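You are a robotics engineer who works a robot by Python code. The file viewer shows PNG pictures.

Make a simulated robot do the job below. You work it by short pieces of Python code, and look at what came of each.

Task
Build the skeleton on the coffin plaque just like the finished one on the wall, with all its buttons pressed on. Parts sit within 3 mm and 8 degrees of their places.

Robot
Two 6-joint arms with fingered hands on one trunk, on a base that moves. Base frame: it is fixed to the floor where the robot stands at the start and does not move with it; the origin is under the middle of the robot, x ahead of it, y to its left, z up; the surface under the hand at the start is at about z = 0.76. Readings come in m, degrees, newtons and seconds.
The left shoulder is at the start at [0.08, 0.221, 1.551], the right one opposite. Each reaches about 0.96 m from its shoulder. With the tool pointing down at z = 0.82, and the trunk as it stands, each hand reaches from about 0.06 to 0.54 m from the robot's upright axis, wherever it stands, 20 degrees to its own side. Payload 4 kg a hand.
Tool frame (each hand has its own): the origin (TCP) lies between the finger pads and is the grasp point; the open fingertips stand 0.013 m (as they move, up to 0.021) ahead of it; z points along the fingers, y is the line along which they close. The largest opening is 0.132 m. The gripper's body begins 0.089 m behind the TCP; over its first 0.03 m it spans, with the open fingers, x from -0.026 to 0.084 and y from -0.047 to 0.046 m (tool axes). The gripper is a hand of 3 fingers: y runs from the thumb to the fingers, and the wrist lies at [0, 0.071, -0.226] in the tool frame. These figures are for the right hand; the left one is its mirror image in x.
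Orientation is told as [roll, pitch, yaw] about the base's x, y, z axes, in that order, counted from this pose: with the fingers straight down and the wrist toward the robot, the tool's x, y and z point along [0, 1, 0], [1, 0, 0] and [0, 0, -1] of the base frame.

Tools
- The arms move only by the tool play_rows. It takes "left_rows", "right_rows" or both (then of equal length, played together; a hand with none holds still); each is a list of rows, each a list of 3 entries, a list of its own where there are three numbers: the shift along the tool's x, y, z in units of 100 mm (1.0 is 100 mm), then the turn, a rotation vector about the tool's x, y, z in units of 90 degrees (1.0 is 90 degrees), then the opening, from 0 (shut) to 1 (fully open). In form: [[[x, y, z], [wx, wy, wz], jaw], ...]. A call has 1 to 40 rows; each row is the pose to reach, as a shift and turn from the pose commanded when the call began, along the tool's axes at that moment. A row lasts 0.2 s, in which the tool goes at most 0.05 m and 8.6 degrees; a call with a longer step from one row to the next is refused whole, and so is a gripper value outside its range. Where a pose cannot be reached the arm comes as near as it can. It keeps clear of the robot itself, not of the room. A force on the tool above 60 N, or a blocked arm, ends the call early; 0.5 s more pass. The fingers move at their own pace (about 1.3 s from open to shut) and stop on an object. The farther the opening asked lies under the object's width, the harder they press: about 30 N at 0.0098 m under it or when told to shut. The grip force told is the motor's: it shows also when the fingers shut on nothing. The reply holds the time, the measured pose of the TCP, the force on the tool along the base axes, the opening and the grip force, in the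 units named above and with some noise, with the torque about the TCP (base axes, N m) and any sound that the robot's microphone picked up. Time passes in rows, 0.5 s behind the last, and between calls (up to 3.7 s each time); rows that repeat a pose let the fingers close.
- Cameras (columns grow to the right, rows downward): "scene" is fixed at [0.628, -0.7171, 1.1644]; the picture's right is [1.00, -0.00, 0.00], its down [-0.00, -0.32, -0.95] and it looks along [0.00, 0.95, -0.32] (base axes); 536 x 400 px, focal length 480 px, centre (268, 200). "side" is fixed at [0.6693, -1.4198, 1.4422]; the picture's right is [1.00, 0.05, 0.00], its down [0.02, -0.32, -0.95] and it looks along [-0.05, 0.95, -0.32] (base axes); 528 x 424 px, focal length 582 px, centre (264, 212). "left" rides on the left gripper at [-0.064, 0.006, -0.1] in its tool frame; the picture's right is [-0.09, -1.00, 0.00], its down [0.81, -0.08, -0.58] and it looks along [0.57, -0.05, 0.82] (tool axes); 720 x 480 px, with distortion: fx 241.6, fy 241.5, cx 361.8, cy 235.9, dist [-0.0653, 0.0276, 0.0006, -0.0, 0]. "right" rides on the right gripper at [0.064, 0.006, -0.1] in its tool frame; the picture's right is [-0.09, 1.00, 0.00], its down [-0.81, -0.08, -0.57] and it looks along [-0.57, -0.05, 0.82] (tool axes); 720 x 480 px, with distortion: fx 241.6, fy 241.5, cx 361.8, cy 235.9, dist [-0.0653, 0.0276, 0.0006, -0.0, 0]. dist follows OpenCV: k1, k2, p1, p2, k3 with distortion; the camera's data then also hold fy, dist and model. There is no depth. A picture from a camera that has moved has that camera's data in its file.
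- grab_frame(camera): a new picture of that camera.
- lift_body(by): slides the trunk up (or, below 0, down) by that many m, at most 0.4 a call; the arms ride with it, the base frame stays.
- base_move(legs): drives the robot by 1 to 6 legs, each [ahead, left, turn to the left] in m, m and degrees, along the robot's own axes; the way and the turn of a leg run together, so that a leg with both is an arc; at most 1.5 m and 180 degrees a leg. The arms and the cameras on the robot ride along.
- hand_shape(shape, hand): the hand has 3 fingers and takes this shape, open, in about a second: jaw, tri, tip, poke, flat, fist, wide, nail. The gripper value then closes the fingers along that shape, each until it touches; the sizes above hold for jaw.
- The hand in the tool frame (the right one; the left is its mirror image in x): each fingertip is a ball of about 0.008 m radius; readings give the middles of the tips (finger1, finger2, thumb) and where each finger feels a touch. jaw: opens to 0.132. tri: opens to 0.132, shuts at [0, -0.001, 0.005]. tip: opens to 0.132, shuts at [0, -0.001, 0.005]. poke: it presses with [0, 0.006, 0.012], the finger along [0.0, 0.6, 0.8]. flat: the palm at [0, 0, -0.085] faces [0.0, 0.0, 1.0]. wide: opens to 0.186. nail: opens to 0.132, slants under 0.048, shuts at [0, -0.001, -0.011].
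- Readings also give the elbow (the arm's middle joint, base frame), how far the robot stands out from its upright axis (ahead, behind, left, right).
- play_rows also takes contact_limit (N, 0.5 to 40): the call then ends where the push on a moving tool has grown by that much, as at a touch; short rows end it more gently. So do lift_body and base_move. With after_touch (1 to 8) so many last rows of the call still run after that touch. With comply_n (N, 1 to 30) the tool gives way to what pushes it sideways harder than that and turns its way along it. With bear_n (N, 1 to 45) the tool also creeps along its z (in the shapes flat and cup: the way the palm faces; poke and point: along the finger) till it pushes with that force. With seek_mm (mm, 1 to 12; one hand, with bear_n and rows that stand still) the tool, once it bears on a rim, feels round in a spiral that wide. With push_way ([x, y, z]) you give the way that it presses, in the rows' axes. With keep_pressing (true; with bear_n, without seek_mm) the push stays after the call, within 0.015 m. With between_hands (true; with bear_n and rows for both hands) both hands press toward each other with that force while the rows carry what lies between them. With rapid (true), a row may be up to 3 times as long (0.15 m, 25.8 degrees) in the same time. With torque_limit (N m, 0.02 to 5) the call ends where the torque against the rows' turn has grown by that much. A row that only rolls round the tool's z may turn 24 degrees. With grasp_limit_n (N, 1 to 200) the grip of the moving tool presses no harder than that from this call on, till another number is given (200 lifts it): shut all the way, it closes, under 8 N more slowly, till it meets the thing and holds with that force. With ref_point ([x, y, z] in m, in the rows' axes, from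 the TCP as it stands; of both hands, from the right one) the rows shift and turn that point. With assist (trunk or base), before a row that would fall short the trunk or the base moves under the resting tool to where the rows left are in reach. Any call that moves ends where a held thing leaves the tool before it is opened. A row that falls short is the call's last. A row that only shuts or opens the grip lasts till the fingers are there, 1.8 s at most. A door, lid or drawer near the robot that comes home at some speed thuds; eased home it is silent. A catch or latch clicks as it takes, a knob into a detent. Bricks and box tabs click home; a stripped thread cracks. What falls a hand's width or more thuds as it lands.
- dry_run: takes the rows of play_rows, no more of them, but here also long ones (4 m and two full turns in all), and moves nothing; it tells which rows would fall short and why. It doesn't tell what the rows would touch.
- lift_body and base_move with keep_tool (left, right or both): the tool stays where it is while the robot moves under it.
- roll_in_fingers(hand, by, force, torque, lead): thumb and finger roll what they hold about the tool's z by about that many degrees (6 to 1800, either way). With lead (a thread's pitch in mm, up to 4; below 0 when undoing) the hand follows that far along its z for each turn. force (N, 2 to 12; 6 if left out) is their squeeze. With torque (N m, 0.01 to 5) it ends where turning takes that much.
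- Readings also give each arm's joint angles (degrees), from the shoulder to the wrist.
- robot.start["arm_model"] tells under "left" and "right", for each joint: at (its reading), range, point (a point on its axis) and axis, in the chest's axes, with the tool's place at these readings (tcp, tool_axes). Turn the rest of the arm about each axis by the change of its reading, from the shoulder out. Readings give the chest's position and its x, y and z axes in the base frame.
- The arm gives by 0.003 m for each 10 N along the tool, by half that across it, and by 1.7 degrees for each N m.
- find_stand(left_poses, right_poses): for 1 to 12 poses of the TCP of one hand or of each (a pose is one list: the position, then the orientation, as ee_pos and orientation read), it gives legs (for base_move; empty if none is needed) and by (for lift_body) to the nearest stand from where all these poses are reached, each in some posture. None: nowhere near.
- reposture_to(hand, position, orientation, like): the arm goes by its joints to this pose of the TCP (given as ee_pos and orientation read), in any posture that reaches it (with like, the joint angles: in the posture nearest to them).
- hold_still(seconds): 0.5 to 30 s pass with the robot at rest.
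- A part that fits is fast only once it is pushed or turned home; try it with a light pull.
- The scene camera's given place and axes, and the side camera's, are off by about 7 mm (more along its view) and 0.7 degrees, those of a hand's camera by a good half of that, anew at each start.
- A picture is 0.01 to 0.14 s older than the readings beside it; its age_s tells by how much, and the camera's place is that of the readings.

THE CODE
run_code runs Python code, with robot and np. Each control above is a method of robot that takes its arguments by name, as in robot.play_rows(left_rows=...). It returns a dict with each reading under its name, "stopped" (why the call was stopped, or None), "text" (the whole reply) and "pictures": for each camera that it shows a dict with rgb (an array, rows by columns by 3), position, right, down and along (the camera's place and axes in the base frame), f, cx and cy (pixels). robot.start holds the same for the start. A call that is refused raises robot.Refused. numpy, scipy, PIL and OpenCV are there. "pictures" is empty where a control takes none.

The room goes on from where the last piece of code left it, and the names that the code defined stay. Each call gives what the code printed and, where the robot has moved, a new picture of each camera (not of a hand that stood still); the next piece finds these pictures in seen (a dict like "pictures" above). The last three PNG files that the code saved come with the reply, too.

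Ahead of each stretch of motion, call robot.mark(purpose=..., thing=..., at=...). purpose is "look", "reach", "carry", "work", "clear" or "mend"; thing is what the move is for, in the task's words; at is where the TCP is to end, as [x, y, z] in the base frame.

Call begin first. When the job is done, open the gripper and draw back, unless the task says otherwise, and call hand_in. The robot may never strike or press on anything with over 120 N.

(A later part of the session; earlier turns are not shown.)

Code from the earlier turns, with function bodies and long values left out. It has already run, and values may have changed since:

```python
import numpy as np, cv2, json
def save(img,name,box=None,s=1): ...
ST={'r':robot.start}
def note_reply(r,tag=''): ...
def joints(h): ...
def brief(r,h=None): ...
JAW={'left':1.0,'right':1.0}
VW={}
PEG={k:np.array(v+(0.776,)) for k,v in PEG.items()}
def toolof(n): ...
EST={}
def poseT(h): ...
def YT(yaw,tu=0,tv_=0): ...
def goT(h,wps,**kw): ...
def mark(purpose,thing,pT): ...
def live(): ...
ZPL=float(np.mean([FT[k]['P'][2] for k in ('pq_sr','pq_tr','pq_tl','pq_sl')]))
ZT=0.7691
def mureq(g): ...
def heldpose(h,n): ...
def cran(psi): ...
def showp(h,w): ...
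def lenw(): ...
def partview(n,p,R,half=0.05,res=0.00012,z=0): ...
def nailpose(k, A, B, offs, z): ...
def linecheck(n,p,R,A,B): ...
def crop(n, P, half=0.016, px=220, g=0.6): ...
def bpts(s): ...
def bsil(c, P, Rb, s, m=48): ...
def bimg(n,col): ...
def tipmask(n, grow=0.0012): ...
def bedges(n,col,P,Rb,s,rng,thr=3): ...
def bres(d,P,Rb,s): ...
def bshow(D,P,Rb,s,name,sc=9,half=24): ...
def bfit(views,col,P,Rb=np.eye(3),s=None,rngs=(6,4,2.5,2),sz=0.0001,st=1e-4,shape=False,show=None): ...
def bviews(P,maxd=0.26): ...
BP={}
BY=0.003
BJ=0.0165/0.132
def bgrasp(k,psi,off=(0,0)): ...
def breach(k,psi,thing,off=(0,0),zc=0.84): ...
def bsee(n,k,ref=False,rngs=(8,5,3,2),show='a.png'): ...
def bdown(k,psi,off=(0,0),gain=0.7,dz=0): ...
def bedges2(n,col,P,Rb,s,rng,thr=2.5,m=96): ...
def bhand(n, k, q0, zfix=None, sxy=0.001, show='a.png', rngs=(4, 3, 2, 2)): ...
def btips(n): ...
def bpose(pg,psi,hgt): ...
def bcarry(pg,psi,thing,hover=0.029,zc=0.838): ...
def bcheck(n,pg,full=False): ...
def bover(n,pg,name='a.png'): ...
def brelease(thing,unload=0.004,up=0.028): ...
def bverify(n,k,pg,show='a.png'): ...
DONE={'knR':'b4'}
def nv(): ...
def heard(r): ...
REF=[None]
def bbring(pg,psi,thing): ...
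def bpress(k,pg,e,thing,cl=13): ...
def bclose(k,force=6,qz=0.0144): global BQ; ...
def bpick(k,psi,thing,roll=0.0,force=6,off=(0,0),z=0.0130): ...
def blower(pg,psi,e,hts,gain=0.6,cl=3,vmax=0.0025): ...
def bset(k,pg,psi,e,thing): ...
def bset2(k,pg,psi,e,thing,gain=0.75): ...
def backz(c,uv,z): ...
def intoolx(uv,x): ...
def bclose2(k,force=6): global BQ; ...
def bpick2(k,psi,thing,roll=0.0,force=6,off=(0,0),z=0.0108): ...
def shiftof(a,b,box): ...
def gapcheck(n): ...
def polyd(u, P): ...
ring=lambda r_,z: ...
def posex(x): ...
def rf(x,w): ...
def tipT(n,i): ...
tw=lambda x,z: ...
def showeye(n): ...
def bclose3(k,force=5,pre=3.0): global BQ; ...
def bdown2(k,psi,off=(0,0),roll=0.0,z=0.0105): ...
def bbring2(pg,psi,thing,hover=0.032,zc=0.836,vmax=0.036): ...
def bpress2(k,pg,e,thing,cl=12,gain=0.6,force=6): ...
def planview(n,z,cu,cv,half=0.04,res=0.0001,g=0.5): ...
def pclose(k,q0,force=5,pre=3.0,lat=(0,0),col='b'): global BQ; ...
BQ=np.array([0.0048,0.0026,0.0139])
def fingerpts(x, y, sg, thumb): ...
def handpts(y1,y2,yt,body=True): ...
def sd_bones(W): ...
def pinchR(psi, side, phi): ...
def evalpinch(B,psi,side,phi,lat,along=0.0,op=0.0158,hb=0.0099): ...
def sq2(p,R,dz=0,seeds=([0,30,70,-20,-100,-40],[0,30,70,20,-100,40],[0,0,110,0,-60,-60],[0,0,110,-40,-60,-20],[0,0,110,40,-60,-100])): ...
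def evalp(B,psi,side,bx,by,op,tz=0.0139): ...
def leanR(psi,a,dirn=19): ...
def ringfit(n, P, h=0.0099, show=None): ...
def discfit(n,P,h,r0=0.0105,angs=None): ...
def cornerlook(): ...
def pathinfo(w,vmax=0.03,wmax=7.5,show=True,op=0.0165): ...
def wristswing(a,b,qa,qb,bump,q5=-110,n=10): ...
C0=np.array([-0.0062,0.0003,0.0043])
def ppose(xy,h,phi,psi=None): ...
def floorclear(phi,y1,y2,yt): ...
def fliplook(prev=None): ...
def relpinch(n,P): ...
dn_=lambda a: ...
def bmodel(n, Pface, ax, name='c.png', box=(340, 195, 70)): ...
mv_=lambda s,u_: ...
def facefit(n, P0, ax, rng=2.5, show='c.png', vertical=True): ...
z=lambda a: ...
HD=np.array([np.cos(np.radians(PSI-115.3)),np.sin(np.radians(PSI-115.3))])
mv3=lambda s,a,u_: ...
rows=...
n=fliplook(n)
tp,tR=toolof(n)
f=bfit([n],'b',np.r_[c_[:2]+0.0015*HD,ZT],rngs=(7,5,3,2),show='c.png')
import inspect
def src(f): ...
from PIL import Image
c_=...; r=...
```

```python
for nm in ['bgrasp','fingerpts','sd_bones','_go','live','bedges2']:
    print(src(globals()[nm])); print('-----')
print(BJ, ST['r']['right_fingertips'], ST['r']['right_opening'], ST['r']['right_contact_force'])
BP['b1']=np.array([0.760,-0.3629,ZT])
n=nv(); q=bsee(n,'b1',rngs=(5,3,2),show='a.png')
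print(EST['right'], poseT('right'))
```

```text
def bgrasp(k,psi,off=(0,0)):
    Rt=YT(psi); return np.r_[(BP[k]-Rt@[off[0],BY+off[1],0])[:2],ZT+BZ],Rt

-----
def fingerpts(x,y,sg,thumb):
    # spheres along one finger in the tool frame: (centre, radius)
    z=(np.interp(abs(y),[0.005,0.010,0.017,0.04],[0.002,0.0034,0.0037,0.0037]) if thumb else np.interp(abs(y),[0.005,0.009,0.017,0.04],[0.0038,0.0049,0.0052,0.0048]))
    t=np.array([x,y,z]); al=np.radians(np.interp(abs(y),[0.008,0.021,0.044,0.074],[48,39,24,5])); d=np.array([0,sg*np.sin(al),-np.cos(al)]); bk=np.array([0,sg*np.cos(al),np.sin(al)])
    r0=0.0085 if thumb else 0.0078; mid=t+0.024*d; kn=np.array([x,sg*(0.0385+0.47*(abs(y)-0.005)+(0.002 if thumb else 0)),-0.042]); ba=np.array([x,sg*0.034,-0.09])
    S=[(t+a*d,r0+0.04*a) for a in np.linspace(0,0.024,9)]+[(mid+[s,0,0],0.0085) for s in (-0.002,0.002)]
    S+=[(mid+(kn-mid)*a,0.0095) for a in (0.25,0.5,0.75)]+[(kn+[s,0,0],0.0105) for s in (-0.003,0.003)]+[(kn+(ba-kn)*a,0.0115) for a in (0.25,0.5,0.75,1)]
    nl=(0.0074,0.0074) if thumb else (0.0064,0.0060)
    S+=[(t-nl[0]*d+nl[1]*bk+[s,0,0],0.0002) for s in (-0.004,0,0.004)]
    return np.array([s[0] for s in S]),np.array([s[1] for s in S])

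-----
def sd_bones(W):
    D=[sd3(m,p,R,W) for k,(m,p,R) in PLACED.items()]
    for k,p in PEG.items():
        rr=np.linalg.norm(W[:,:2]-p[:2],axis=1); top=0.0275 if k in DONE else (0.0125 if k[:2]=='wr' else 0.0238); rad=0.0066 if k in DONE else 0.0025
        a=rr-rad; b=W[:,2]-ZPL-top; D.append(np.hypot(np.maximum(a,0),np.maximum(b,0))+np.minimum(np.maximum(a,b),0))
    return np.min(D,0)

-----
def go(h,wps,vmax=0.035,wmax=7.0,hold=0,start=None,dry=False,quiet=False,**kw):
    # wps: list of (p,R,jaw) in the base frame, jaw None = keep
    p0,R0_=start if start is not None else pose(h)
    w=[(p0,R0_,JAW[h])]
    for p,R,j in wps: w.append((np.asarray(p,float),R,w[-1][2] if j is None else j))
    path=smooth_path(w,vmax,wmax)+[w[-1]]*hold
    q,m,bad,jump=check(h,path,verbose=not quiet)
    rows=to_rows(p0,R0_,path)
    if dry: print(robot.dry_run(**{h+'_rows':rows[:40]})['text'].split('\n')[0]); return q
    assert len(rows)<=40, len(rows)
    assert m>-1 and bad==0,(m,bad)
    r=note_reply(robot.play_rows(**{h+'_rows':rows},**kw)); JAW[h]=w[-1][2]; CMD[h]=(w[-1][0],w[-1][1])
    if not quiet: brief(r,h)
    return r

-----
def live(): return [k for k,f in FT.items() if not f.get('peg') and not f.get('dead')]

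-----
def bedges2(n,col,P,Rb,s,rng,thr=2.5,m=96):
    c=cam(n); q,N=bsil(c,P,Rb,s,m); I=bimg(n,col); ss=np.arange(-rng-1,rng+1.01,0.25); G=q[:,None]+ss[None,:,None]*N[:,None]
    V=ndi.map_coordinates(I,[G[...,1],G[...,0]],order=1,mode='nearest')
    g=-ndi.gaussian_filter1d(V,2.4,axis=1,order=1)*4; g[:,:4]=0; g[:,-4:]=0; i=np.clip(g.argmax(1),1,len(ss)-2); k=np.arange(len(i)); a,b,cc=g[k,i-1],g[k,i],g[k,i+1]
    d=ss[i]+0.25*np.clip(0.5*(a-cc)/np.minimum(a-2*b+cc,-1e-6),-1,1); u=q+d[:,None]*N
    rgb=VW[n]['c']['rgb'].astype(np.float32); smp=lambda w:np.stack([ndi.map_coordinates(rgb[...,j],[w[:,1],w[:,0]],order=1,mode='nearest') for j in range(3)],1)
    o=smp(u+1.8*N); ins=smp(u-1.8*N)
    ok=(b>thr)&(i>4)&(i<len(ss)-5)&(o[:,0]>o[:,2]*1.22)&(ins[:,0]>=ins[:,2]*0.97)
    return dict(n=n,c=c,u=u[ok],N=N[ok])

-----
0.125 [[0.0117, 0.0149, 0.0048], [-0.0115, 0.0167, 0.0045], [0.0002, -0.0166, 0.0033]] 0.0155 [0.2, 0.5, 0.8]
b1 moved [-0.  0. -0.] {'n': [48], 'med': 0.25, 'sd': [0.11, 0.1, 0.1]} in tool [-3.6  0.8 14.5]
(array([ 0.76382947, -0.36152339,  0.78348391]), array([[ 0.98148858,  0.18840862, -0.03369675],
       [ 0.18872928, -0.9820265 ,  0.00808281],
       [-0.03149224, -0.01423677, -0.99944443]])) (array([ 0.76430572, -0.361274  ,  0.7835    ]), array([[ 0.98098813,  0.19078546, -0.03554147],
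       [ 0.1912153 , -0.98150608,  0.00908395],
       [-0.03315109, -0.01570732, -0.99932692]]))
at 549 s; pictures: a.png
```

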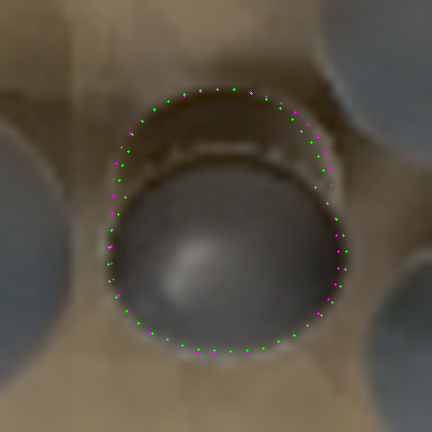

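```python
for n_ in sorted([k for k in VW if k.startswith('V') and k[1:].isdigit()],key=lambda s:int(s[1:]))[-75:]:
    if 'tips' in VW[n_]:
        tp,tR=toolof(n_); print(n_,np.round(tp,4),np.round(VW[n_]['tips']*1e3,1).tolist())
```

```text
V78 [ 0.5785 -0.4287  0.8067] [[11.2, 17.1, 5.1], [-12.0, 16.6, 5.8], [0.3, -18.4, 4.2]]
V79 [ 0.578  -0.4258  0.7833] [[11.2, 17.1, 5.1], [-12.0, 16.1, 5.0], [0.1, -17.5, 4.4]]
V80 [ 0.5785 -0.4264  0.7842] [[11.7, 10.8, 5.2], [-12.1, 8.0, 5.7], [-0.7, -9.7, 3.2]]
V81 [ 0.6809 -0.005   0.8216] [[11.7, 10.8, 5.2], [-11.8, 6.6, 5.3], [-0.7, -9.7, 3.2]]
V82 [ 0.6796 -0.0047  0.8168] [[11.7, 10.8, 5.2], [-11.8, 6.6, 5.3], [-0.7, -9.7, 3.2]]
V83 [ 0.6799 -0.0054  0.8166] [[11.7, 10.8, 5.2], [-11.8, 6.6, 5.3], [-0.7, -9.7, 3.2]]
V84 [ 0.6818 -0.0064  0.8117] [[11.7, 10.8, 5.2], [-11.8, 6.6, 5.3], [0.1, -9.3, 3.2]]
V85 [ 0.683  -0.0064  0.837 ] [[12.1, 16.0, 4.3], [-11.5, 15.8, 5.9], [-0.2, -16.6, 4.0]]
V86 [ 0.6826 -0.4169  0.8035] [[12.1, 16.0, 4.3], [-12.1, 17.0, 6.2], [-0.2, -16.6, 4.0]]
V87 [ 0.6843 -0.4131  0.7828] [[12.1, 16.0, 4.3], [-12.1, 16.3, 6.3], [0.2, -17.5, 3.6]]
V88 [ 0.6843 -0.4131  0.783 ] [[12.1, 9.0, 4.8], [-11.8, 8.4, 4.8], [-0.1, -10.9, 3.7]]
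V89 [0.7179 0.0215 0.8215] [[12.1, 9.0, 4.8], [-11.7, 7.1, 4.5], [-0.1, -10.9, 3.7]]
V90 [0.717  0.0239 0.8181] [[12.1, 9.0, 4.8], [-11.7, 7.1, 4.5], [-0.1, -10.9, 3.7]]
V91 [0.7171 0.0231 0.8178] [[12.1, 9.0, 4.8], [-11.7, 7.1, 4.5], [-0.1, -10.9, 3.7]]
V92 [0.717  0.022  0.8113] [[12.1, 9.0, 4.8], [-11.7, 7.1, 4.5], [-0.1, -10.9, 3.7]]
V93 [0.718  0.0215 0.8338] [[11.8, 15.2, 5.2], [-11.7, 16.1, 5.3], [0.7, -17.6, 4.2]]
V94 [ 0.8191 -0.3323  0.8033] [[11.8, 15.2, 5.2], [-11.7, 16.1, 5.3], [0.7, -17.6, 4.2]]
V95 [ 0.8151 -0.3307  0.783 ] [[11.8, 15.2, 5.2], [-11.7, 16.1, 5.3], [0.7, -17.6, 4.2]]
V96 [ 0.8151 -0.3306  0.7834] [[11.9, 7.2, 4.4], [-11.3, 10.2, 5.7], [-0.3, -10.6, 3.3]]
V97 [ 0.7962 -0.065   0.8352] [[11.7, 5.2, 4.5], [-11.5, 5.1, 4.1], [-0.4, -4.6, 1.1]]
V98 [ 0.8286 -0.4121  0.8049] [[12.1, 16.0, 5.5], [-12.2, 15.6, 4.5], [-0.3, -16.9, 3.7]]
V99 [ 0.8278 -0.4126  0.7836] [[12.1, 16.0, 5.5], [-12.2, 15.6, 4.5], [-0.3, -16.9, 3.7]]
V100 [ 0.8278 -0.4126  0.7837] [[11.8, 9.8, 4.8], [-12.5, 9.6, 4.5], [-0.6, -10.3, 3.9]]
V101 [0.8539 0.0066 0.8194] [[12.9, 8.3, 5.0], [-12.5, 9.6, 4.5], [-0.6, -10.3, 3.9]]
V102 [0.853  0.0057 0.811 ] [[12.5, 8.1, 5.7], [-12.9, 9.4, 4.9], [0.0, -9.1, 3.8]]
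V103 [0.8528 0.0059 0.8354] [[12.1, 16.9, 5.0], [-11.6, 16.6, 5.9], [0.0, -17.1, 4.0]]
V104 [ 0.5603 -0.2056  0.8048] [[12.1, 16.9, 5.0], [-11.6, 16.6, 5.9], [0.0, -17.1, 4.0]]
V105 [ 0.5618 -0.2031  0.7834] [[12.2, 16.2, 5.4], [-12.1, 15.6, 5.3], [0.0, -17.1, 4.0]]
V106 [ 0.562  -0.2047  0.7841] [[12.3, 8.9, 4.5], [-11.7, 8.3, 4.4], [0.0, -10.7, 3.5]]
V107 [0.8545 0.0371 0.8205] [[11.4, 3.9, 3.3], [-12.3, 2.5, 3.8], [-0.3, -5.9, 1.6]]
V108 [0.8538 0.0375 0.8287] [[11.8, 16.9, 5.4], [-12.6, 17.1, 4.6], [0.2, -18.9, 4.4]]
V109 [0.8417 0.0469 0.8247] [[11.8, 16.9, 5.4], [-12.6, 17.1, 4.6], [0.2, -18.9, 4.4]]
V110 [0.8359 0.0464 0.8211] [[11.8, 16.9, 5.4], [-12.6, 17.1, 4.6], [0.2, -18.9, 4.4]]
V111 [ 0.7858 -0.4254  0.8016] [[11.6, 16.4, 5.2], [-11.7, 17.0, 5.4], [-0.3, -16.5, 4.1]]
V112 [ 0.7896 -0.4265  0.7836] [[11.6, 16.4, 5.2], [-12.0, 15.9, 5.8], [-0.3, -16.5, 4.1]]
V113 [ 0.789  -0.4259  0.7837] [[11.8, 10.2, 5.7], [-12.2, 6.3, 5.5], [-0.2, -11.8, 3.9]]
V114 [0.7839 0.0619 0.8222] [[12.2, 9.2, 6.0], [-12.7, 6.8, 5.5], [-0.2, -11.8, 3.9]]
V115 [0.7839 0.0642 0.8176] [[11.8, 10.1, 5.7], [-12.7, 6.8, 5.5], [-0.7, -10.4, 3.8]]
V116 [0.7817 0.0638 0.8144] [[11.8, 10.1, 5.7], [-12.7, 6.8, 5.5], [-0.3, -10.8, 4.6]]
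V117 [0.782  0.0658 0.8405] [[12.6, 15.8, 4.4], [-11.7, 17.5, 5.1], [-0.2, -17.3, 3.7]]
V118 [ 0.6163 -0.2093  0.8055] [[12.6, 15.8, 4.4], [-11.7, 17.5, 5.1], [-0.2, -17.3, 3.7]]
V119 [ 0.619  -0.2102  0.7835] [[12.6, 15.8, 4.4], [-12.0, 16.1, 4.5], [-0.2, -17.3, 3.7]]
V120 [ 0.6183 -0.2105  0.7833] [[12.0, 14.3, 4.9], [-11.4, 3.7, 2.9], [-0.5, -9.9, 3.5]]
V121 [ 0.626  -0.1898  0.7866] [[12.0, 14.3, 4.9], [-11.8, 5.9, 3.6], [-0.3, -11.1, 4.1]]
V122 [0.761  0.1162 0.8248] [[11.3, 12.6, 5.1], [-11.8, 5.9, 3.6], [-0.3, -11.1, 4.1]]
V123 [0.7618 0.1163 0.8169] [[11.3, 12.6, 5.1], [-11.8, 5.9, 3.6], [-0.3, -11.1, 4.1]]
V124 [0.763  0.1162 0.8102] [[11.3, 12.6, 5.1], [-11.8, 5.9, 3.6], [-0.3, -11.1, 4.1]]
V125 [0.7622 0.1161 0.8328] [[11.7, 15.8, 5.2], [-11.2, 15.3, 5.3], [0.5, -17.1, 4.6]]
V126 [ 0.7894 -0.0675  0.7968] [[11.9, 15.5, 4.4], [-11.7, 13.9, 4.3], [-0.1, -15.7, 3.6]]
V127 [ 0.7822 -0.0653  0.7922] [[11.9, 15.5, 4.4], [-11.7, 13.9, 4.3], [-0.1, -15.7, 3.6]]
V128 [ 0.7813 -0.0655  0.7919] [[12.2, 12.3, 6.0], [-11.9, 6.3, 4.2], [0.2, -10.3, 2.8]]
V129 [ 0.797  -0.0802  0.7926] [[12.6, 11.4, 6.0], [-11.9, 6.3, 4.2], [0.2, -10.3, 2.8]]
V130 [ 0.7923 -0.0725  0.8103] [[11.8, 16.0, 6.4], [-13.0, 15.6, 4.6], [0.2, -17.2, 3.6]]
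V131 [ 0.792  -0.0732  0.7925] [[11.8, 16.0, 6.4], [-13.0, 15.6, 4.6], [0.2, -17.2, 3.6]]
V132 [ 0.7919 -0.0732  0.7925] [[12.3, 5.6, 2.9], [-12.0, 12.1, 4.9], [-0.3, -12.1, 3.7]]
V133 [ 0.7457 -0.3487  0.7966] [[12.3, 5.6, 2.9], [-12.0, 12.1, 4.9], [-0.3, -12.1, 3.7]]
V134 [ 0.7349 -0.3436  0.784 ] [[12.3, 5.6, 2.9], [-12.0, 12.1, 4.9], [-0.3, -12.1, 3.7]]
V135 [ 0.7351 -0.3444  0.7868] [[12.8, 13.6, 4.8], [-11.6, 14.3, 5.7], [0.4, -16.5, 5.3]]
V136 [ 0.7522 -0.3537  0.7873] [[11.2, 16.9, 6.2], [-12.2, 16.5, 6.2], [0.0, -17.9, 4.3]]
V137 [ 0.7512 -0.3525  0.784 ] [[11.7, 7.9, 4.2], [-11.8, 11.7, 5.0], [0.8, -12.3, 3.0]]
V138 [ 0.7574 -0.355   0.789 ] [[11.7, 7.9, 4.2], [-11.8, 11.7, 5.0], [0.8, -12.3, 3.0]]
V139 [ 0.7509 -0.3534  0.7853] [[11.7, 7.9, 4.2], [-11.8, 11.7, 5.0], [0.8, -12.3, 3.0]]
V140 [ 0.7415 -0.3492  0.7858] [[12.4, 10.1, 3.9], [-12.0, 13.9, 4.7], [0.2, -13.4, 3.0]]
V141 [ 0.7426 -0.3497  0.7851] [[11.4, 4.4, 3.6], [-12.0, 10.1, 6.0], [0.3, -8.6, 3.5]]
V142 [ 0.7482 -0.3531  0.7888] [[11.9, 16.2, 5.6], [-11.9, 16.2, 5.1], [-0.3, -19.3, 3.7]]
V143 [ 0.7473 -0.3524  0.785 ] [[12.0, 5.9, 4.5], [-12.2, 11.5, 5.4], [-0.5, -11.6, 4.8]]
V144 [ 0.7534 -0.3549  0.7886] [[12.0, 5.9, 4.5], [-12.2, 11.5, 5.4], [-0.4, -12.3, 4.4]]
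V145 [ 0.7618 -0.358   0.7838] [[12.0, 5.9, 4.5], [-12.0, 11.4, 4.6], [-0.4, -12.3, 4.4]]
V146 [ 0.763  -0.3591  0.7832] [[12.0, 5.9, 4.5], [-11.2, 12.0, 6.6], [-0.2, -11.5, 4.7]]
V147 [ 0.7622 -0.36    0.784 ] [[12.0, 15.6, 4.8], [-12.1, 16.0, 5.2], [0.4, -17.3, 4.0]]
V148 [ 0.7543 -0.3561  0.7898] [[11.8, 16.9, 4.5], [-11.8, 17.1, 5.1], [0.2, -18.2, 4.0]]
V149 [ 0.7568 -0.3574  0.786 ] [[11.5, 5.2, 2.6], [-12.1, 12.3, 5.5], [0.2, -12.2, 2.4]]
V150 [ 0.7665 -0.359   0.7833] [[11.9, 4.0, 2.8], [-12.2, 11.1, 4.8], [0.2, -12.2, 2.4]]
V151 [ 0.7638 -0.3615  0.7835] [[11.7, 14.9, 4.8], [-11.5, 16.7, 4.5], [0.2, -16.6, 3.3]]
V152 [ 0.7638 -0.3615  0.7835] [[11.7, 14.9, 4.8], [-11.5, 16.7, 4.5], [0.2, -16.6, 3.3]]
at 549 s; pictures: none, as the robot has not moved
```

```python
def clr(pg,psi,bq,tips,extra_done=()):
    Rt=YT(psi); p=np.r_[PEG[pg][:2],ZPL+0.0174]-Rt@np.array(bq)
    sv=dict(DONE)
    for k in extra_done: DONE[k]='x'
    DONE.pop(pg,None)
    pe=PEG.pop(pg)
    out=[]
    for t in (tips,(0.0165,0.0165,-0.0175)):
        C_,R_,i_=handpts(*t); W=p+C_@Rt.T; d=sd_bones(W)-R_
        far=np.linalg.norm(W[:,:2]-pe[:2],axis=1)>0.022
        out.append((d[far].min()*1e3,d.min()*1e3))
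    PEG[pg]=pe; DONE.clear(); DONE.update(sv)
    return p,out,(W[:,0]+R_).max()
F1=((0.0048,0.002,0.0139),(0.0126,0.0059,-0.0111)); F2=((-0.0063,0.0009,0.014),(0.0056,0.0121,-0.0121))
for pg,oth in (('elR','shR'),('shR','elR')):
    for nm,(bq,t) in (('f1',F1),('f2',F2)):
        for psi in (-80,-90,-105,-120,-135,-145,-155):
            p,o,um=clr(pg,psi,bq,t,extra_done=(oth,) if nm=='f2' else ())
            print(pg,nm,psi,np.round(o,1).tolist(),'umax %.3f'%um,sq2(p,YT(psi)))
print(joints('right'))
for psi in (-150,-156,-160,-165):
    t,Rt=bgrasp('b6',psi,(-0.0064,-0.0002-BY)); print(psi,t,sq2(t,Rt))
```

```text
elR f1 -80 [[13.3, 0.3], [7.0, 2.8]] umax 0.835 [-6, 23, 72, 40, -95, 90] m20
elR f1 -90 [[12.1, 0.3], [6.9, 2.8]] umax 0.833 [-6, 21, 75, 40, -90, 98] m25
elR f1 -105 [[10.5, -0.0], [4.7, -0.2]] umax 0.833 [-7, 18, 79, 37, -81, 112] m34
elR f1 -120 [[10.0, -0.0], [4.0, -0.2]] umax 0.827 [-8, 15, 82, 32, -73, 126] m42
elR f1 -135 [[10.0, -0.0], [4.0, -0.2]] umax 0.816 [-10, 13, 85, 24, -66, 142] m30
elR f1 -145 [[10.0, -0.0], [4.0, -0.2]] umax 0.806 [-11, 13, 86, 17, -62, 154] m18
elR f1 -155 [[10.2, -0.0], [4.2, -0.2]] umax 0.807 [-13, 12, 86, 9, -60, 166] m6
elR f2 -80 [[10.4, 0.0], [6.7, -0.1]] umax 0.846 [-6, 25, 68, 40, -95, 89] m20
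elR f2 -90 [[10.2, 0.0], [6.3, -0.1]] umax 0.845 [-6, 22, 72, 40, -89, 98] m26
elR f2 -105 [[10.2, 0.0], [6.3, -0.1]] umax 0.843 [-6, 19, 76, 37, -81, 111] m34
elR f2 -120 [[10.2, 0.0], [6.3, -0.1]] umax 0.836 [-7, 17, 80, 32, -73, 125] m42
elR f2 -135 [[11.0, 0.0], [7.3, 0.8]] umax 0.823 [-9, 14, 84, 24, -66, 140] m32
elR f2 -145 [[12.1, 0.6], [8.6, 3.2]] umax 0.812 [-10, 13, 85, 18, -62, 152] m20
elR f2 -155 [[12.2, 0.6], [8.6, 3.1]] umax 0.811 [-11, 12, 86, 10, -60, 165] m7
shR f1 -80 [[11.7, 0.3], [-0.1, -0.1]] umax 0.861 [-11, 29, 62, 40, -90, 91] m25
shR f1 -90 [[11.7, 0.3], [0.8, -0.1]] umax 0.860 [-11, 26, 66, 39, -85, 100] m30
shR f1 -105 [[12.4, 0.1], [3.1, 0.8]] umax 0.859 [-12, 23, 70, 36, -76, 113] m39
shR f1 -120 [[11.3, 0.1], [6.1, -0.1]] umax 0.853 [-13, 21, 74, 30, -68, 128] m44
shR f1 -135 [[11.3, 0.1], [6.9, -0.1]] umax 0.842 [-14, 19, 77, 22, -62, 145] m27
shR f1 -145 [[11.3, 0.1], [6.9, -0.1]] umax 0.833 [-16, 19, 78, 14, -59, 158] m14
shR f1 -155 [[11.3, 0.1], [6.0, -0.1]] umax 0.833 [-17, 18, 78, 6, -57, 171] m1
shR f2 -80 [[11.7, 0.2], [8.0, 0.0]] umax 0.872 [-10, 31, 58, 40, -89, 90] m26
shR f2 -90 [[11.4, 0.2], [7.5, 0.0]] umax 0.871 [-10, 29, 62, 39, -84, 99] m31
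shR f2 -105 [[11.4, 0.2], [7.5, 0.0]] umax 0.870 [-11, 25, 68, 36, -76, 112] m39
shR f2 -120 [[11.4, 0.2], [7.5, 0.0]] umax 0.862 [-12, 22, 72, 31, -68, 127] m45
shR f2 -135 [[11.8, 0.2], [4.1, 0.0]] umax 0.849 [-13, 20, 75, 22, -62, 144] m28
shR f2 -145 [[10.6, 0.2], [2.1, 0.3]] umax 0.838 [-15, 19, 77, 15, -59, 156] m16
shR f2 -155 [[10.0, 0.5], [0.1, 0.0]] umax 0.837 [-16, 18, 78, 7, -57, 169] m3
[  24.2   38.6   40.9   32.7 -104.4   56.9]
-150 [ 0.56022679 -0.27094256  0.7841    ] [24, -15, 112, 33, -73, 123] m35
-156 [ 0.55962041 -0.27122804  0.7841    ] [23, -16, 113, 30, -70, 129] m34
-160 [ 0.55920099 -0.27138244  0.7841    ] [23, -17, 113, 28, -67, 133] m34
-165 [ 0.55866326 -0.27153369  0.7841    ] [22, -17, 114, 25, -65, 139] m33
at 549 s; pictures: none, as the robot has not moved
```

```python
psi=-80; off=(0.0060,0.0003-BY)
t,Rt=bgrasp('b1',psi,off); p0,R0_=EST['right']; mark('mend','black button',t)
mid=np.r_[(0.35*p0+0.65*t)[:2],p0[2]+0.0022]
r=goT('right',[(mid,Rt,None),(np.r_[t[:2],p0[2]+0.0015],Rt,None),(np.r_[t[:2],ZT+0.0115],Rt,None)],vmax=0.003,wmax=1.5,contact_limit=2.5,hold=1)
print(heard(r),r.get('right_touch'),r['right_fingertips'])
n=nv(); q=bsee(n,'b1',rngs=(5,3,2),show='b.png'); print(EST['right'])
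```

```text
right rows 8 unreached 0 margin 9.7 max joint step 3 end q [  25   35   47   33 -105   57]
right T [ 0.7577 -0.3619  0.783 ] rpyT [  0.    0.2 -79.9] F [0.8, -0.3, 1.2] op 0.0171 grip 0.1 q [  25   34   49   34 -106   58]
t 551.1 stopped: stopped in row 7 (right hand): the force on the tool changed by as much as was asked; the commanded pose now lies on the row's line, as far along as the tool got
[] [None, [-0.0116, 0.0156, 0.0148], None] [[0.0117, 0.0159, 0.0051], [-0.0115, 0.0167, 0.0045], [-0.0002, -0.0176, 0.0039]]
b1 moved [1.4 0.4 0. ] {'n': [42], 'med': 0.16, 'sd': [0.09, 0.08, 0.1]} in tool [ 4.8  1.  13.9]
(array([ 0.75655999, -0.36235679,  0.78300319]), array([[ 0.98483836,  0.17334002, -0.0005469 ],
       [ 0.1734231 , -0.98478931,  0.00506102],
       [ 0.0003661 , -0.0051664 , -1.00000533]]))
at 551 s; pictures: scene, right, side, b.png
```

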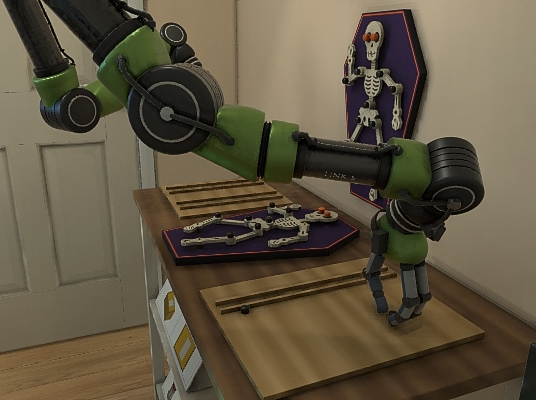

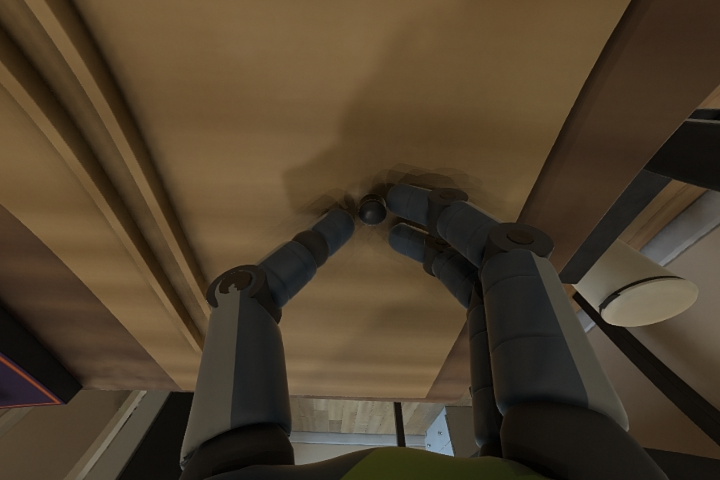

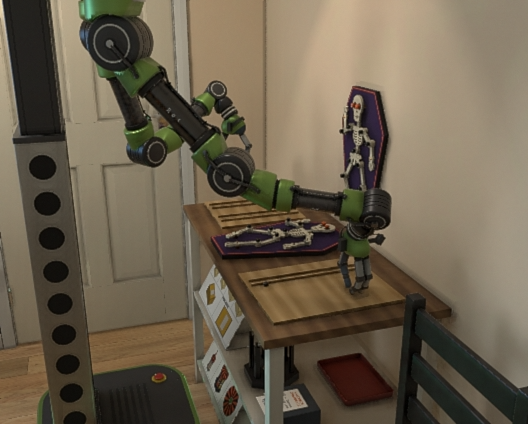

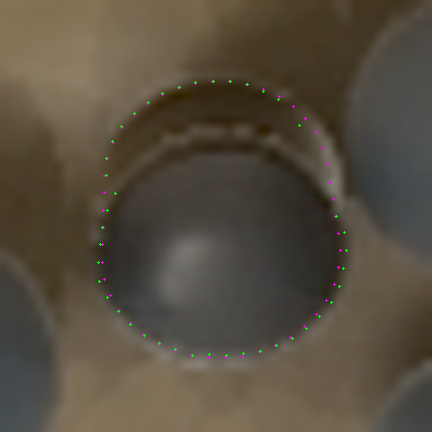

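```python
r=pclose('b1',(0.0052,0.0015,0.0139),lat=(-0.0007,0))
BQ=bhand(REF[0],'b',BQ,rngs=(2.5,2,2),show='c.png'); print(EST['right'])
```

```text
right T [ 0.7547 -0.3618  0.7841] rpyT [  0.    0.2 -79.9] F [-0.5, -0.1, 0.9] op 0.0036 grip 4.9 q [  25   34   49   34 -106   58]
t 552.8 stopped: None
[-0.09, 0.01, 0.58] [[0.0087, 0.0082, 0.0058], None, [0.0017, -0.0041, 0.0054]] [[0.0115, 0.0136, 0.0056], [-0.0121, 0.004, 0.0039], [-0.0001, -0.0099, 0.0038]]
b in hand [ 6.1  2.  13.9] n 59 sd [0.08 0.09] med 0.24
b in hand [ 6.1  2.  13.9] n 59 sd [0.08 0.09] med 0.24
(array([ 0.7543819 , -0.36236797,  0.78363627]), array([[ 0.98484035,  0.17334041, -0.00010306],
       [ 0.17329026, -0.9848014 ,  0.00545499],
       [ 0.00089137, -0.00541913, -1.0000202 ]]))
at 553 s; pictures: scene, right, side, a.png, c.png
```

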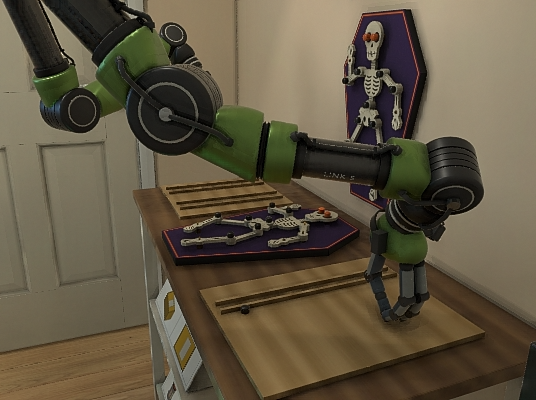

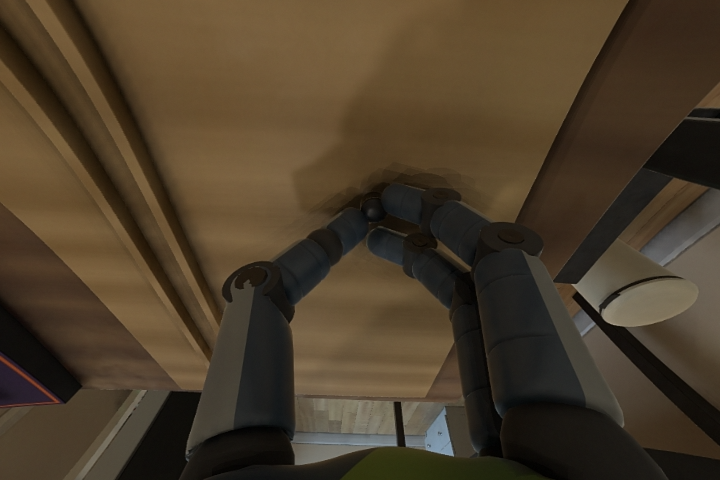

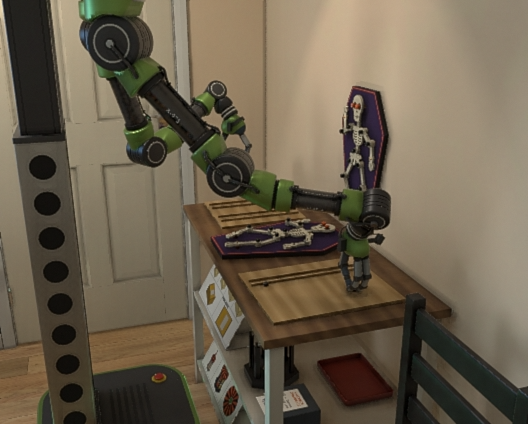

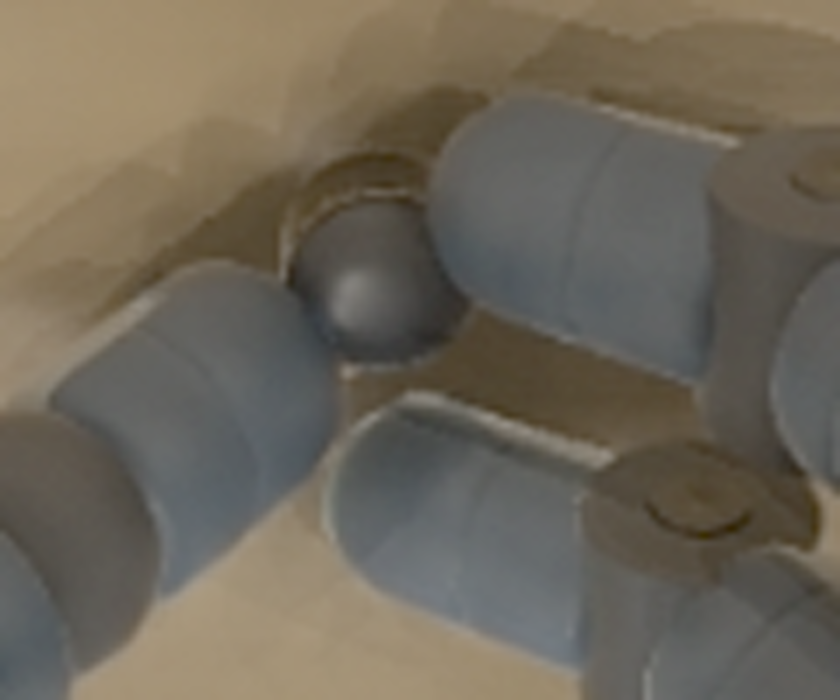

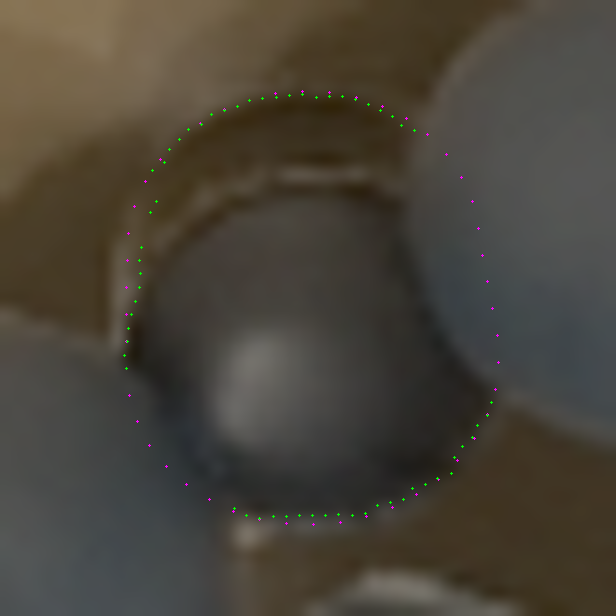

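```python
pg='shR'; psi=-115
hp,hR=bpose(pg,psi,0.031); p0,R0_=EST['right']; d=hp-p0; d[2]=0; d/=np.linalg.norm(d)
w=[(p0+[0,0,0.012],R0_,None),(np.r_[(p0+0.025*d)[:2],0.815],R0_,None),(np.r_[(hp-0.12*d)[:2],0.831],YT(-105),None),(np.r_[(hp-0.03*d)[:2],0.830],hR,None),(hp,hR,None)]
m,o=pathinfo(w,vmax=0.03,wmax=6,show=False,op=0.012); print(m,o.min(0),o.max(0))
assert m>5 and o[:,0].min()>4
mark('carry','black button',hp-[0,0,0.031-0.0176])
r=goT('right',w,vmax=0.03,wmax=6,hold=2); print(heard(r),r.get('right_touch'),r['right_fingertips'])
n=nv(); e=bcheck(n,pg); bover(n,pg,'b.png'); q=bhand(n,'b',BQ,show='c.png')
```

```text
right rows 15 unreached 0 margin 5.8 max joint step 6 end q [-12  22  75  32 -73 125]
5.806952905182328 [10.20683622  7.84903677  0.84123983] [236.41826451  38.4959458    0.85456947]
right rows 17 unreached 0 margin 5.8 max joint step 6 end q [-12  22  75  32 -73 125]
right T [ 0.7732 -0.0151  0.8187] rpyT [   0.5   -0.3 -115. ] F [0.7, 0.2, -0.9] op 0.0034 grip 5.1 q [-13  20  77  32 -72 125]
t 557.0 stopped: None
[] [[0.0094, 0.0072, 0.0073], None, [0.0027, -0.0044, 0.0066]] [[0.0127, 0.0124, 0.0051], [-0.0121, 0.004, 0.0039], [-0.0003, -0.0108, 0.0039]]
  V155 2 pts rms 0.23 worst pq_sr 0.3; 11 line pts rms 0.07 e [ 0.02 -0.05 -0.07] [-0.9 -0.4  0.3]
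button bottom minus peg [-1.9  0.3 26.3] tips say [1.6 4.1]
b in hand [ 6.5  1.3 13.9] n 34 sd [0.08 0.12] med 0.14
at 557 s; pictures: scene, right, side, b.png, c.png
```

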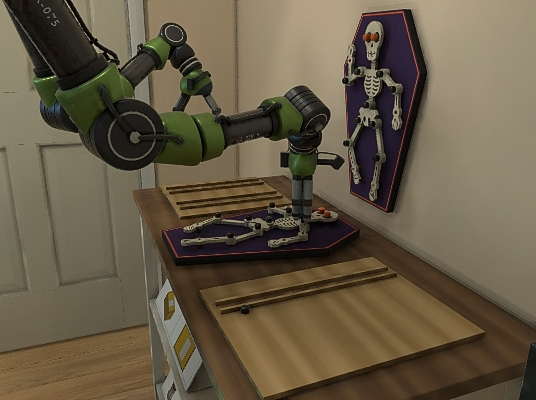

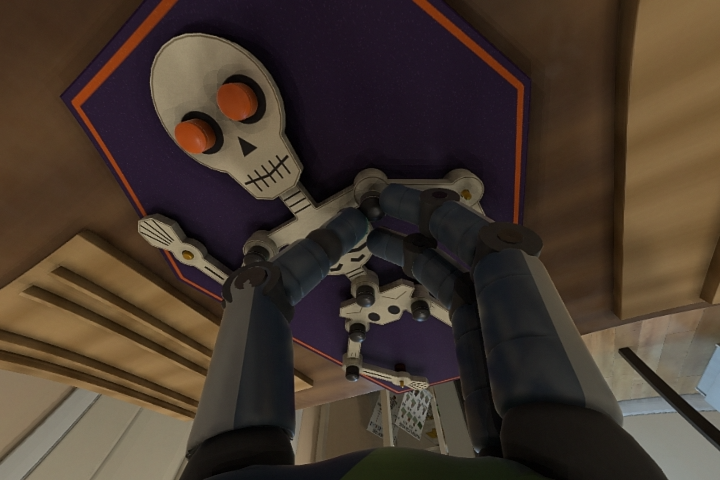

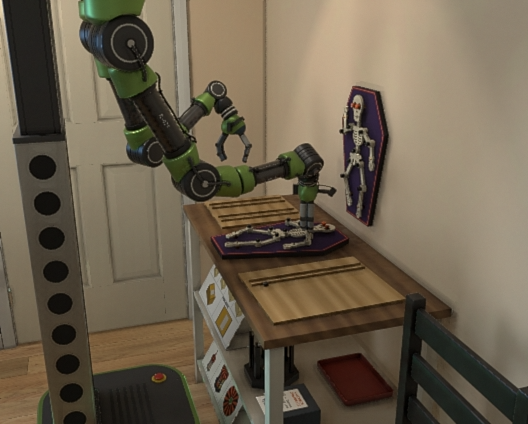

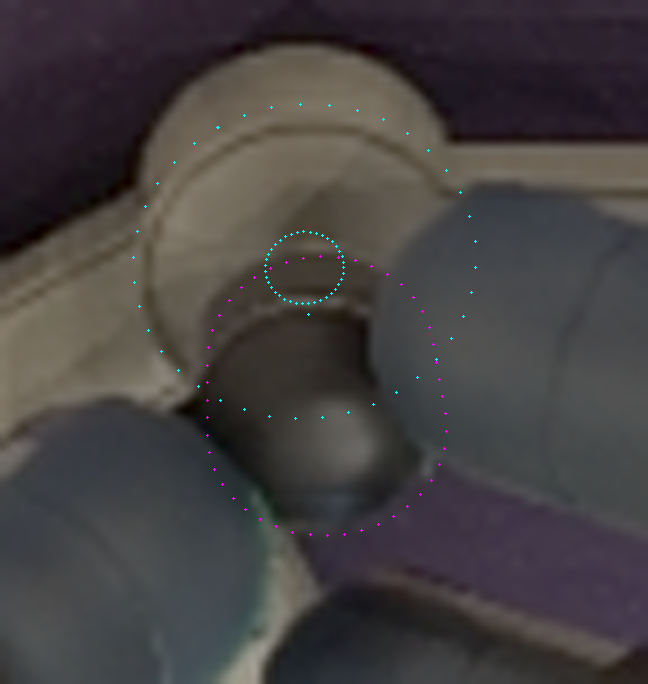

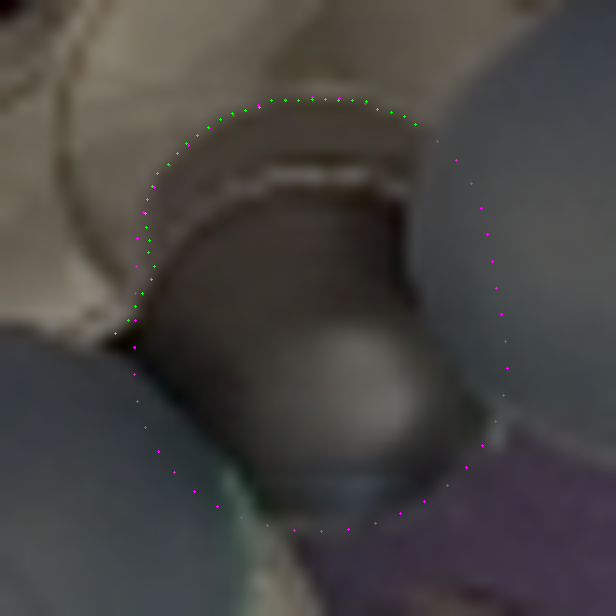

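```python
BQ=np.array([0.0064,0.0013,0.0139])
n=nv(); e=bcheck(n,pg); bover(n,pg,'b.png'); q=bhand(n,'b',BQ,show='c.png',rngs=(2,2))
print(poseT('right')[0],EST['right'][0])
save(planview(n,ZPL+0.0174,PEG[pg][0],PEG[pg][1],half=0.025,res=0.00008),'a.png')
```

```text
V156 2 pts rms 0.23 worst pq_sr 0.3; 11 line pts rms 0.08 e [ 0.02 -0.05 -0.07] [-1.  -0.4  0.3]
button bottom minus peg [-1.3  0.8 26.3] tips say [1.6 4.1]
b in hand [ 6.5  1.3 13.9] n 34 sd [0.08 0.11] med 0.13
[ 0.77324115 -0.01507577  0.8187    ] [ 0.77297301 -0.01423769  0.81802493]
at 557 s; pictures: b.png, c.png, a.png
```

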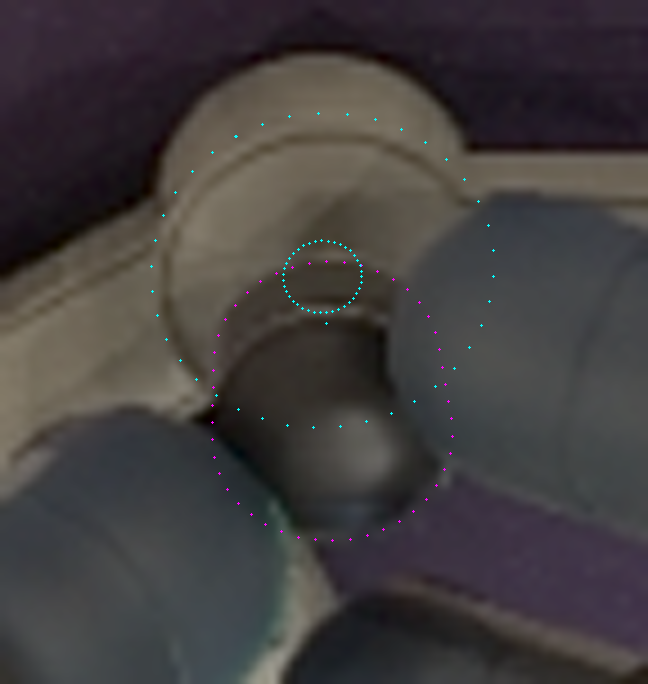

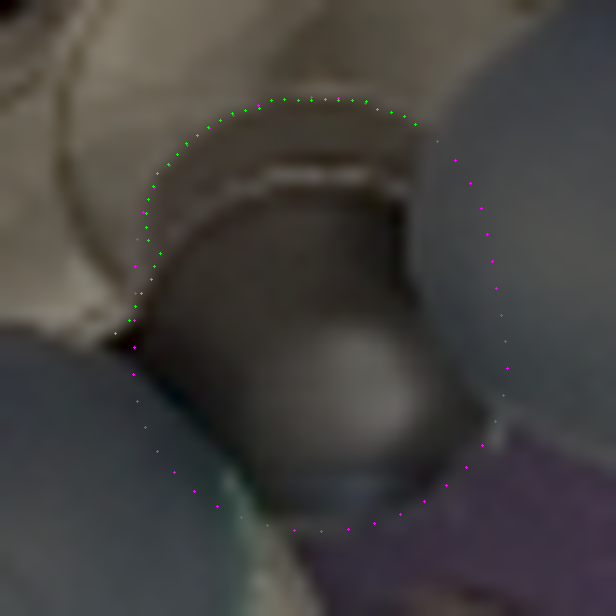

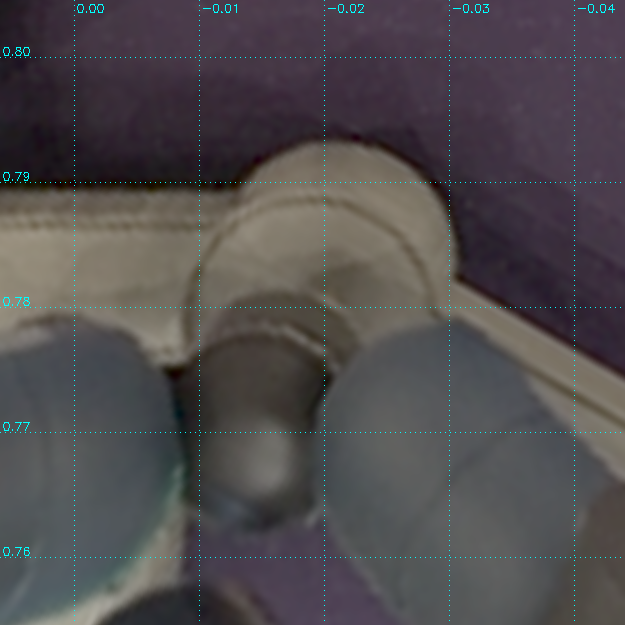

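```python
r=blower(pg,psi,e,[0.0261,0.0254],gain=0.75,cl=2.5,vmax=0.002); print(heard(r),r.get('right_touch'),r['right_fingertips'])
n=nv(); e=bcheck(n,pg); bover(n,pg,'b.png'); q=bhand(n,'b',BQ,show='c.png',rngs=(2,2))
```

```text
right rows 3 unreached 0 margin 43.0 max joint step 1 end q [-13  21  75  32 -72 124]
right T [ 0.7747 -0.0136  0.8177] rpyT [   0.4   -0.3 -115. ] F [0.7, -0.3, 0.0] op 0.0034 grip 5.1 q [-13  21  76  32 -72 125]
t 557.7 stopped: None
[] [[0.0083, 0.0068, 0.0073], None, [0.0033, -0.0053, 0.0071]] [[0.0127, 0.0124, 0.0051], [-0.0121, 0.004, 0.0039], [-0.0003, -0.0108, 0.0039]]
  V157 2 pts rms 0.17 worst pq_sl 0.2; 11 line pts rms 0.07 e [ 0.01  0.02 -0.04] [ 0.1 -0.2  0. ]
button bottom minus peg [ 0.2  1.  25.8] tips say [1.6 4.1]
b in hand [ 6.5  1.3 13.9] n 35 sd [0.08 0.11] med 0.10
at 558 s; pictures: scene, side, b.png, c.png
```

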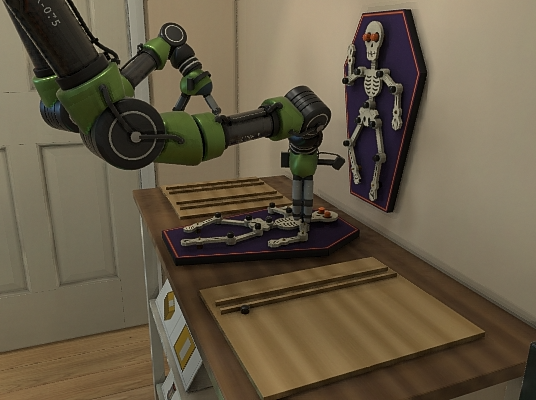

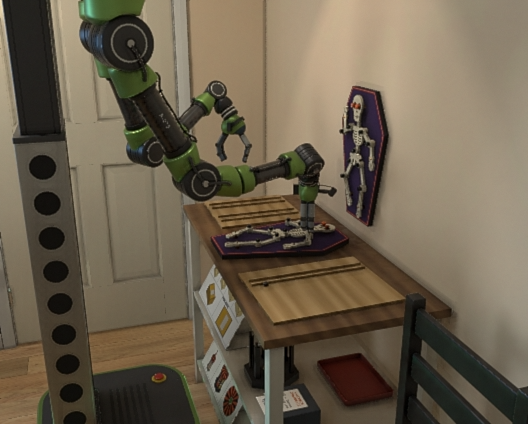

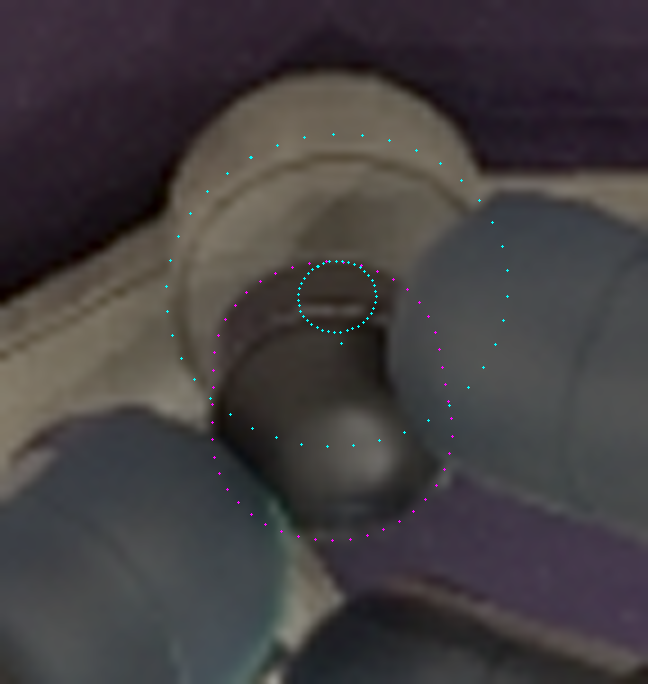

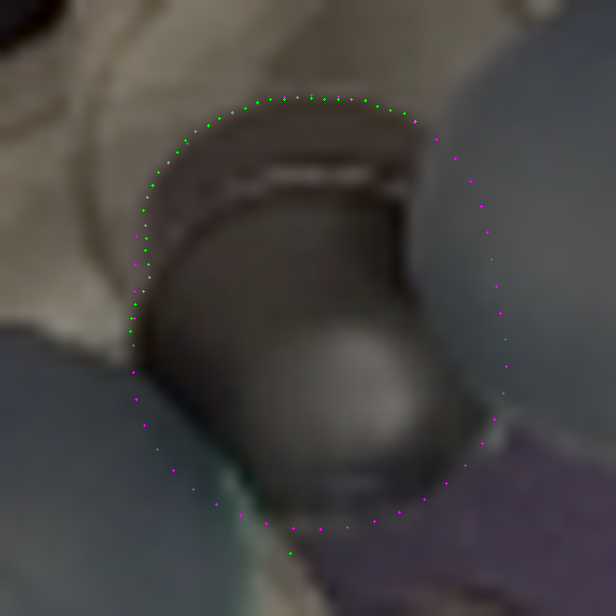

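```python
r=blower(pg,psi,e,[0.0255,0.0247],gain=0.8,cl=2.5,vmax=0.002); print(heard(r),r.get('right_touch'),r['right_fingertips'])
n=nv(); e=bcheck(n,pg); bover(n,pg,'a.png')
if np.linalg.norm(e[:2])<0.0009 and not r['stopped']:
    r=blower(pg,psi,e,[0.0240,0.018],gain=0.5,cl=3); print(heard(r),r.get('right_touch'),r['right_fingertips'])
    n=nv(); e=bcheck(n,pg); bover(n,pg,'b.png'); q=bhand(n,'b',BQ,show='c.png',rngs=(2,2))
```

```text
right rows 3 unreached 0 margin 43.1 max joint step 1 end q [-13  21  75  32 -72 124]
right T [ 0.7753 -0.0145  0.8175] rpyT [   0.4   -0.3 -115. ] F [-0.6, -0.2, 0.6] op 0.0034 grip 5.1 q [-12  21  76  32 -72 124]
t 558.6 stopped: None
[] [[0.0097, 0.0064, 0.0072], None, [0.0035, -0.0051, 0.0075]] [[0.0127, 0.0124, 0.0051], [-0.0121, 0.004, 0.0039], [-0.0003, -0.0108, 0.0039]]
  V158 2 pts rms 0.15 worst pq_sl 0.2; 10 line pts rms 0.08 e [ 0.04  0.03 -0.02] [ 0.1 -0.6  0.2]
button bottom minus peg [ 0.2  0.2 25. ] tips say [1.6 4.1]
right rows 6 unreached 0 margin 43.2 max joint step 1 end q [-13  21  74  32 -71 124]
right T [ 0.7762 -0.015   0.8117] rpyT [   0.5   -0.3 -115. ] F [-0.4, 0.8, -1.0] op 0.0034 grip 5.2 q [-12  21  75  32 -72 124]
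t 560.0 stopped: None
[] [[0.0094, 0.007, 0.0067], None, [0.0021, -0.0048, 0.0068]] [[0.0127, 0.0124, 0.0051], [-0.0121, 0.004, 0.0039], [-0.0003, -0.0108, 0.0039]]
  V159 2 pts rms 0.18 worst pq_sl 0.2; 10 line pts rms 0.06 e [ 0.01 -0.   -0.04] [-0.3 -0.2  0.4]
button bottom minus peg [ 1.1 -0.3 19.3] tips say [1.6 4.1]
b in hand [ 5.6  1.6 13.9] n 26 sd [0.1  0.17] med 0.22
at 560 s; pictures: scene, right, side, a.png, b.png, c.png
```

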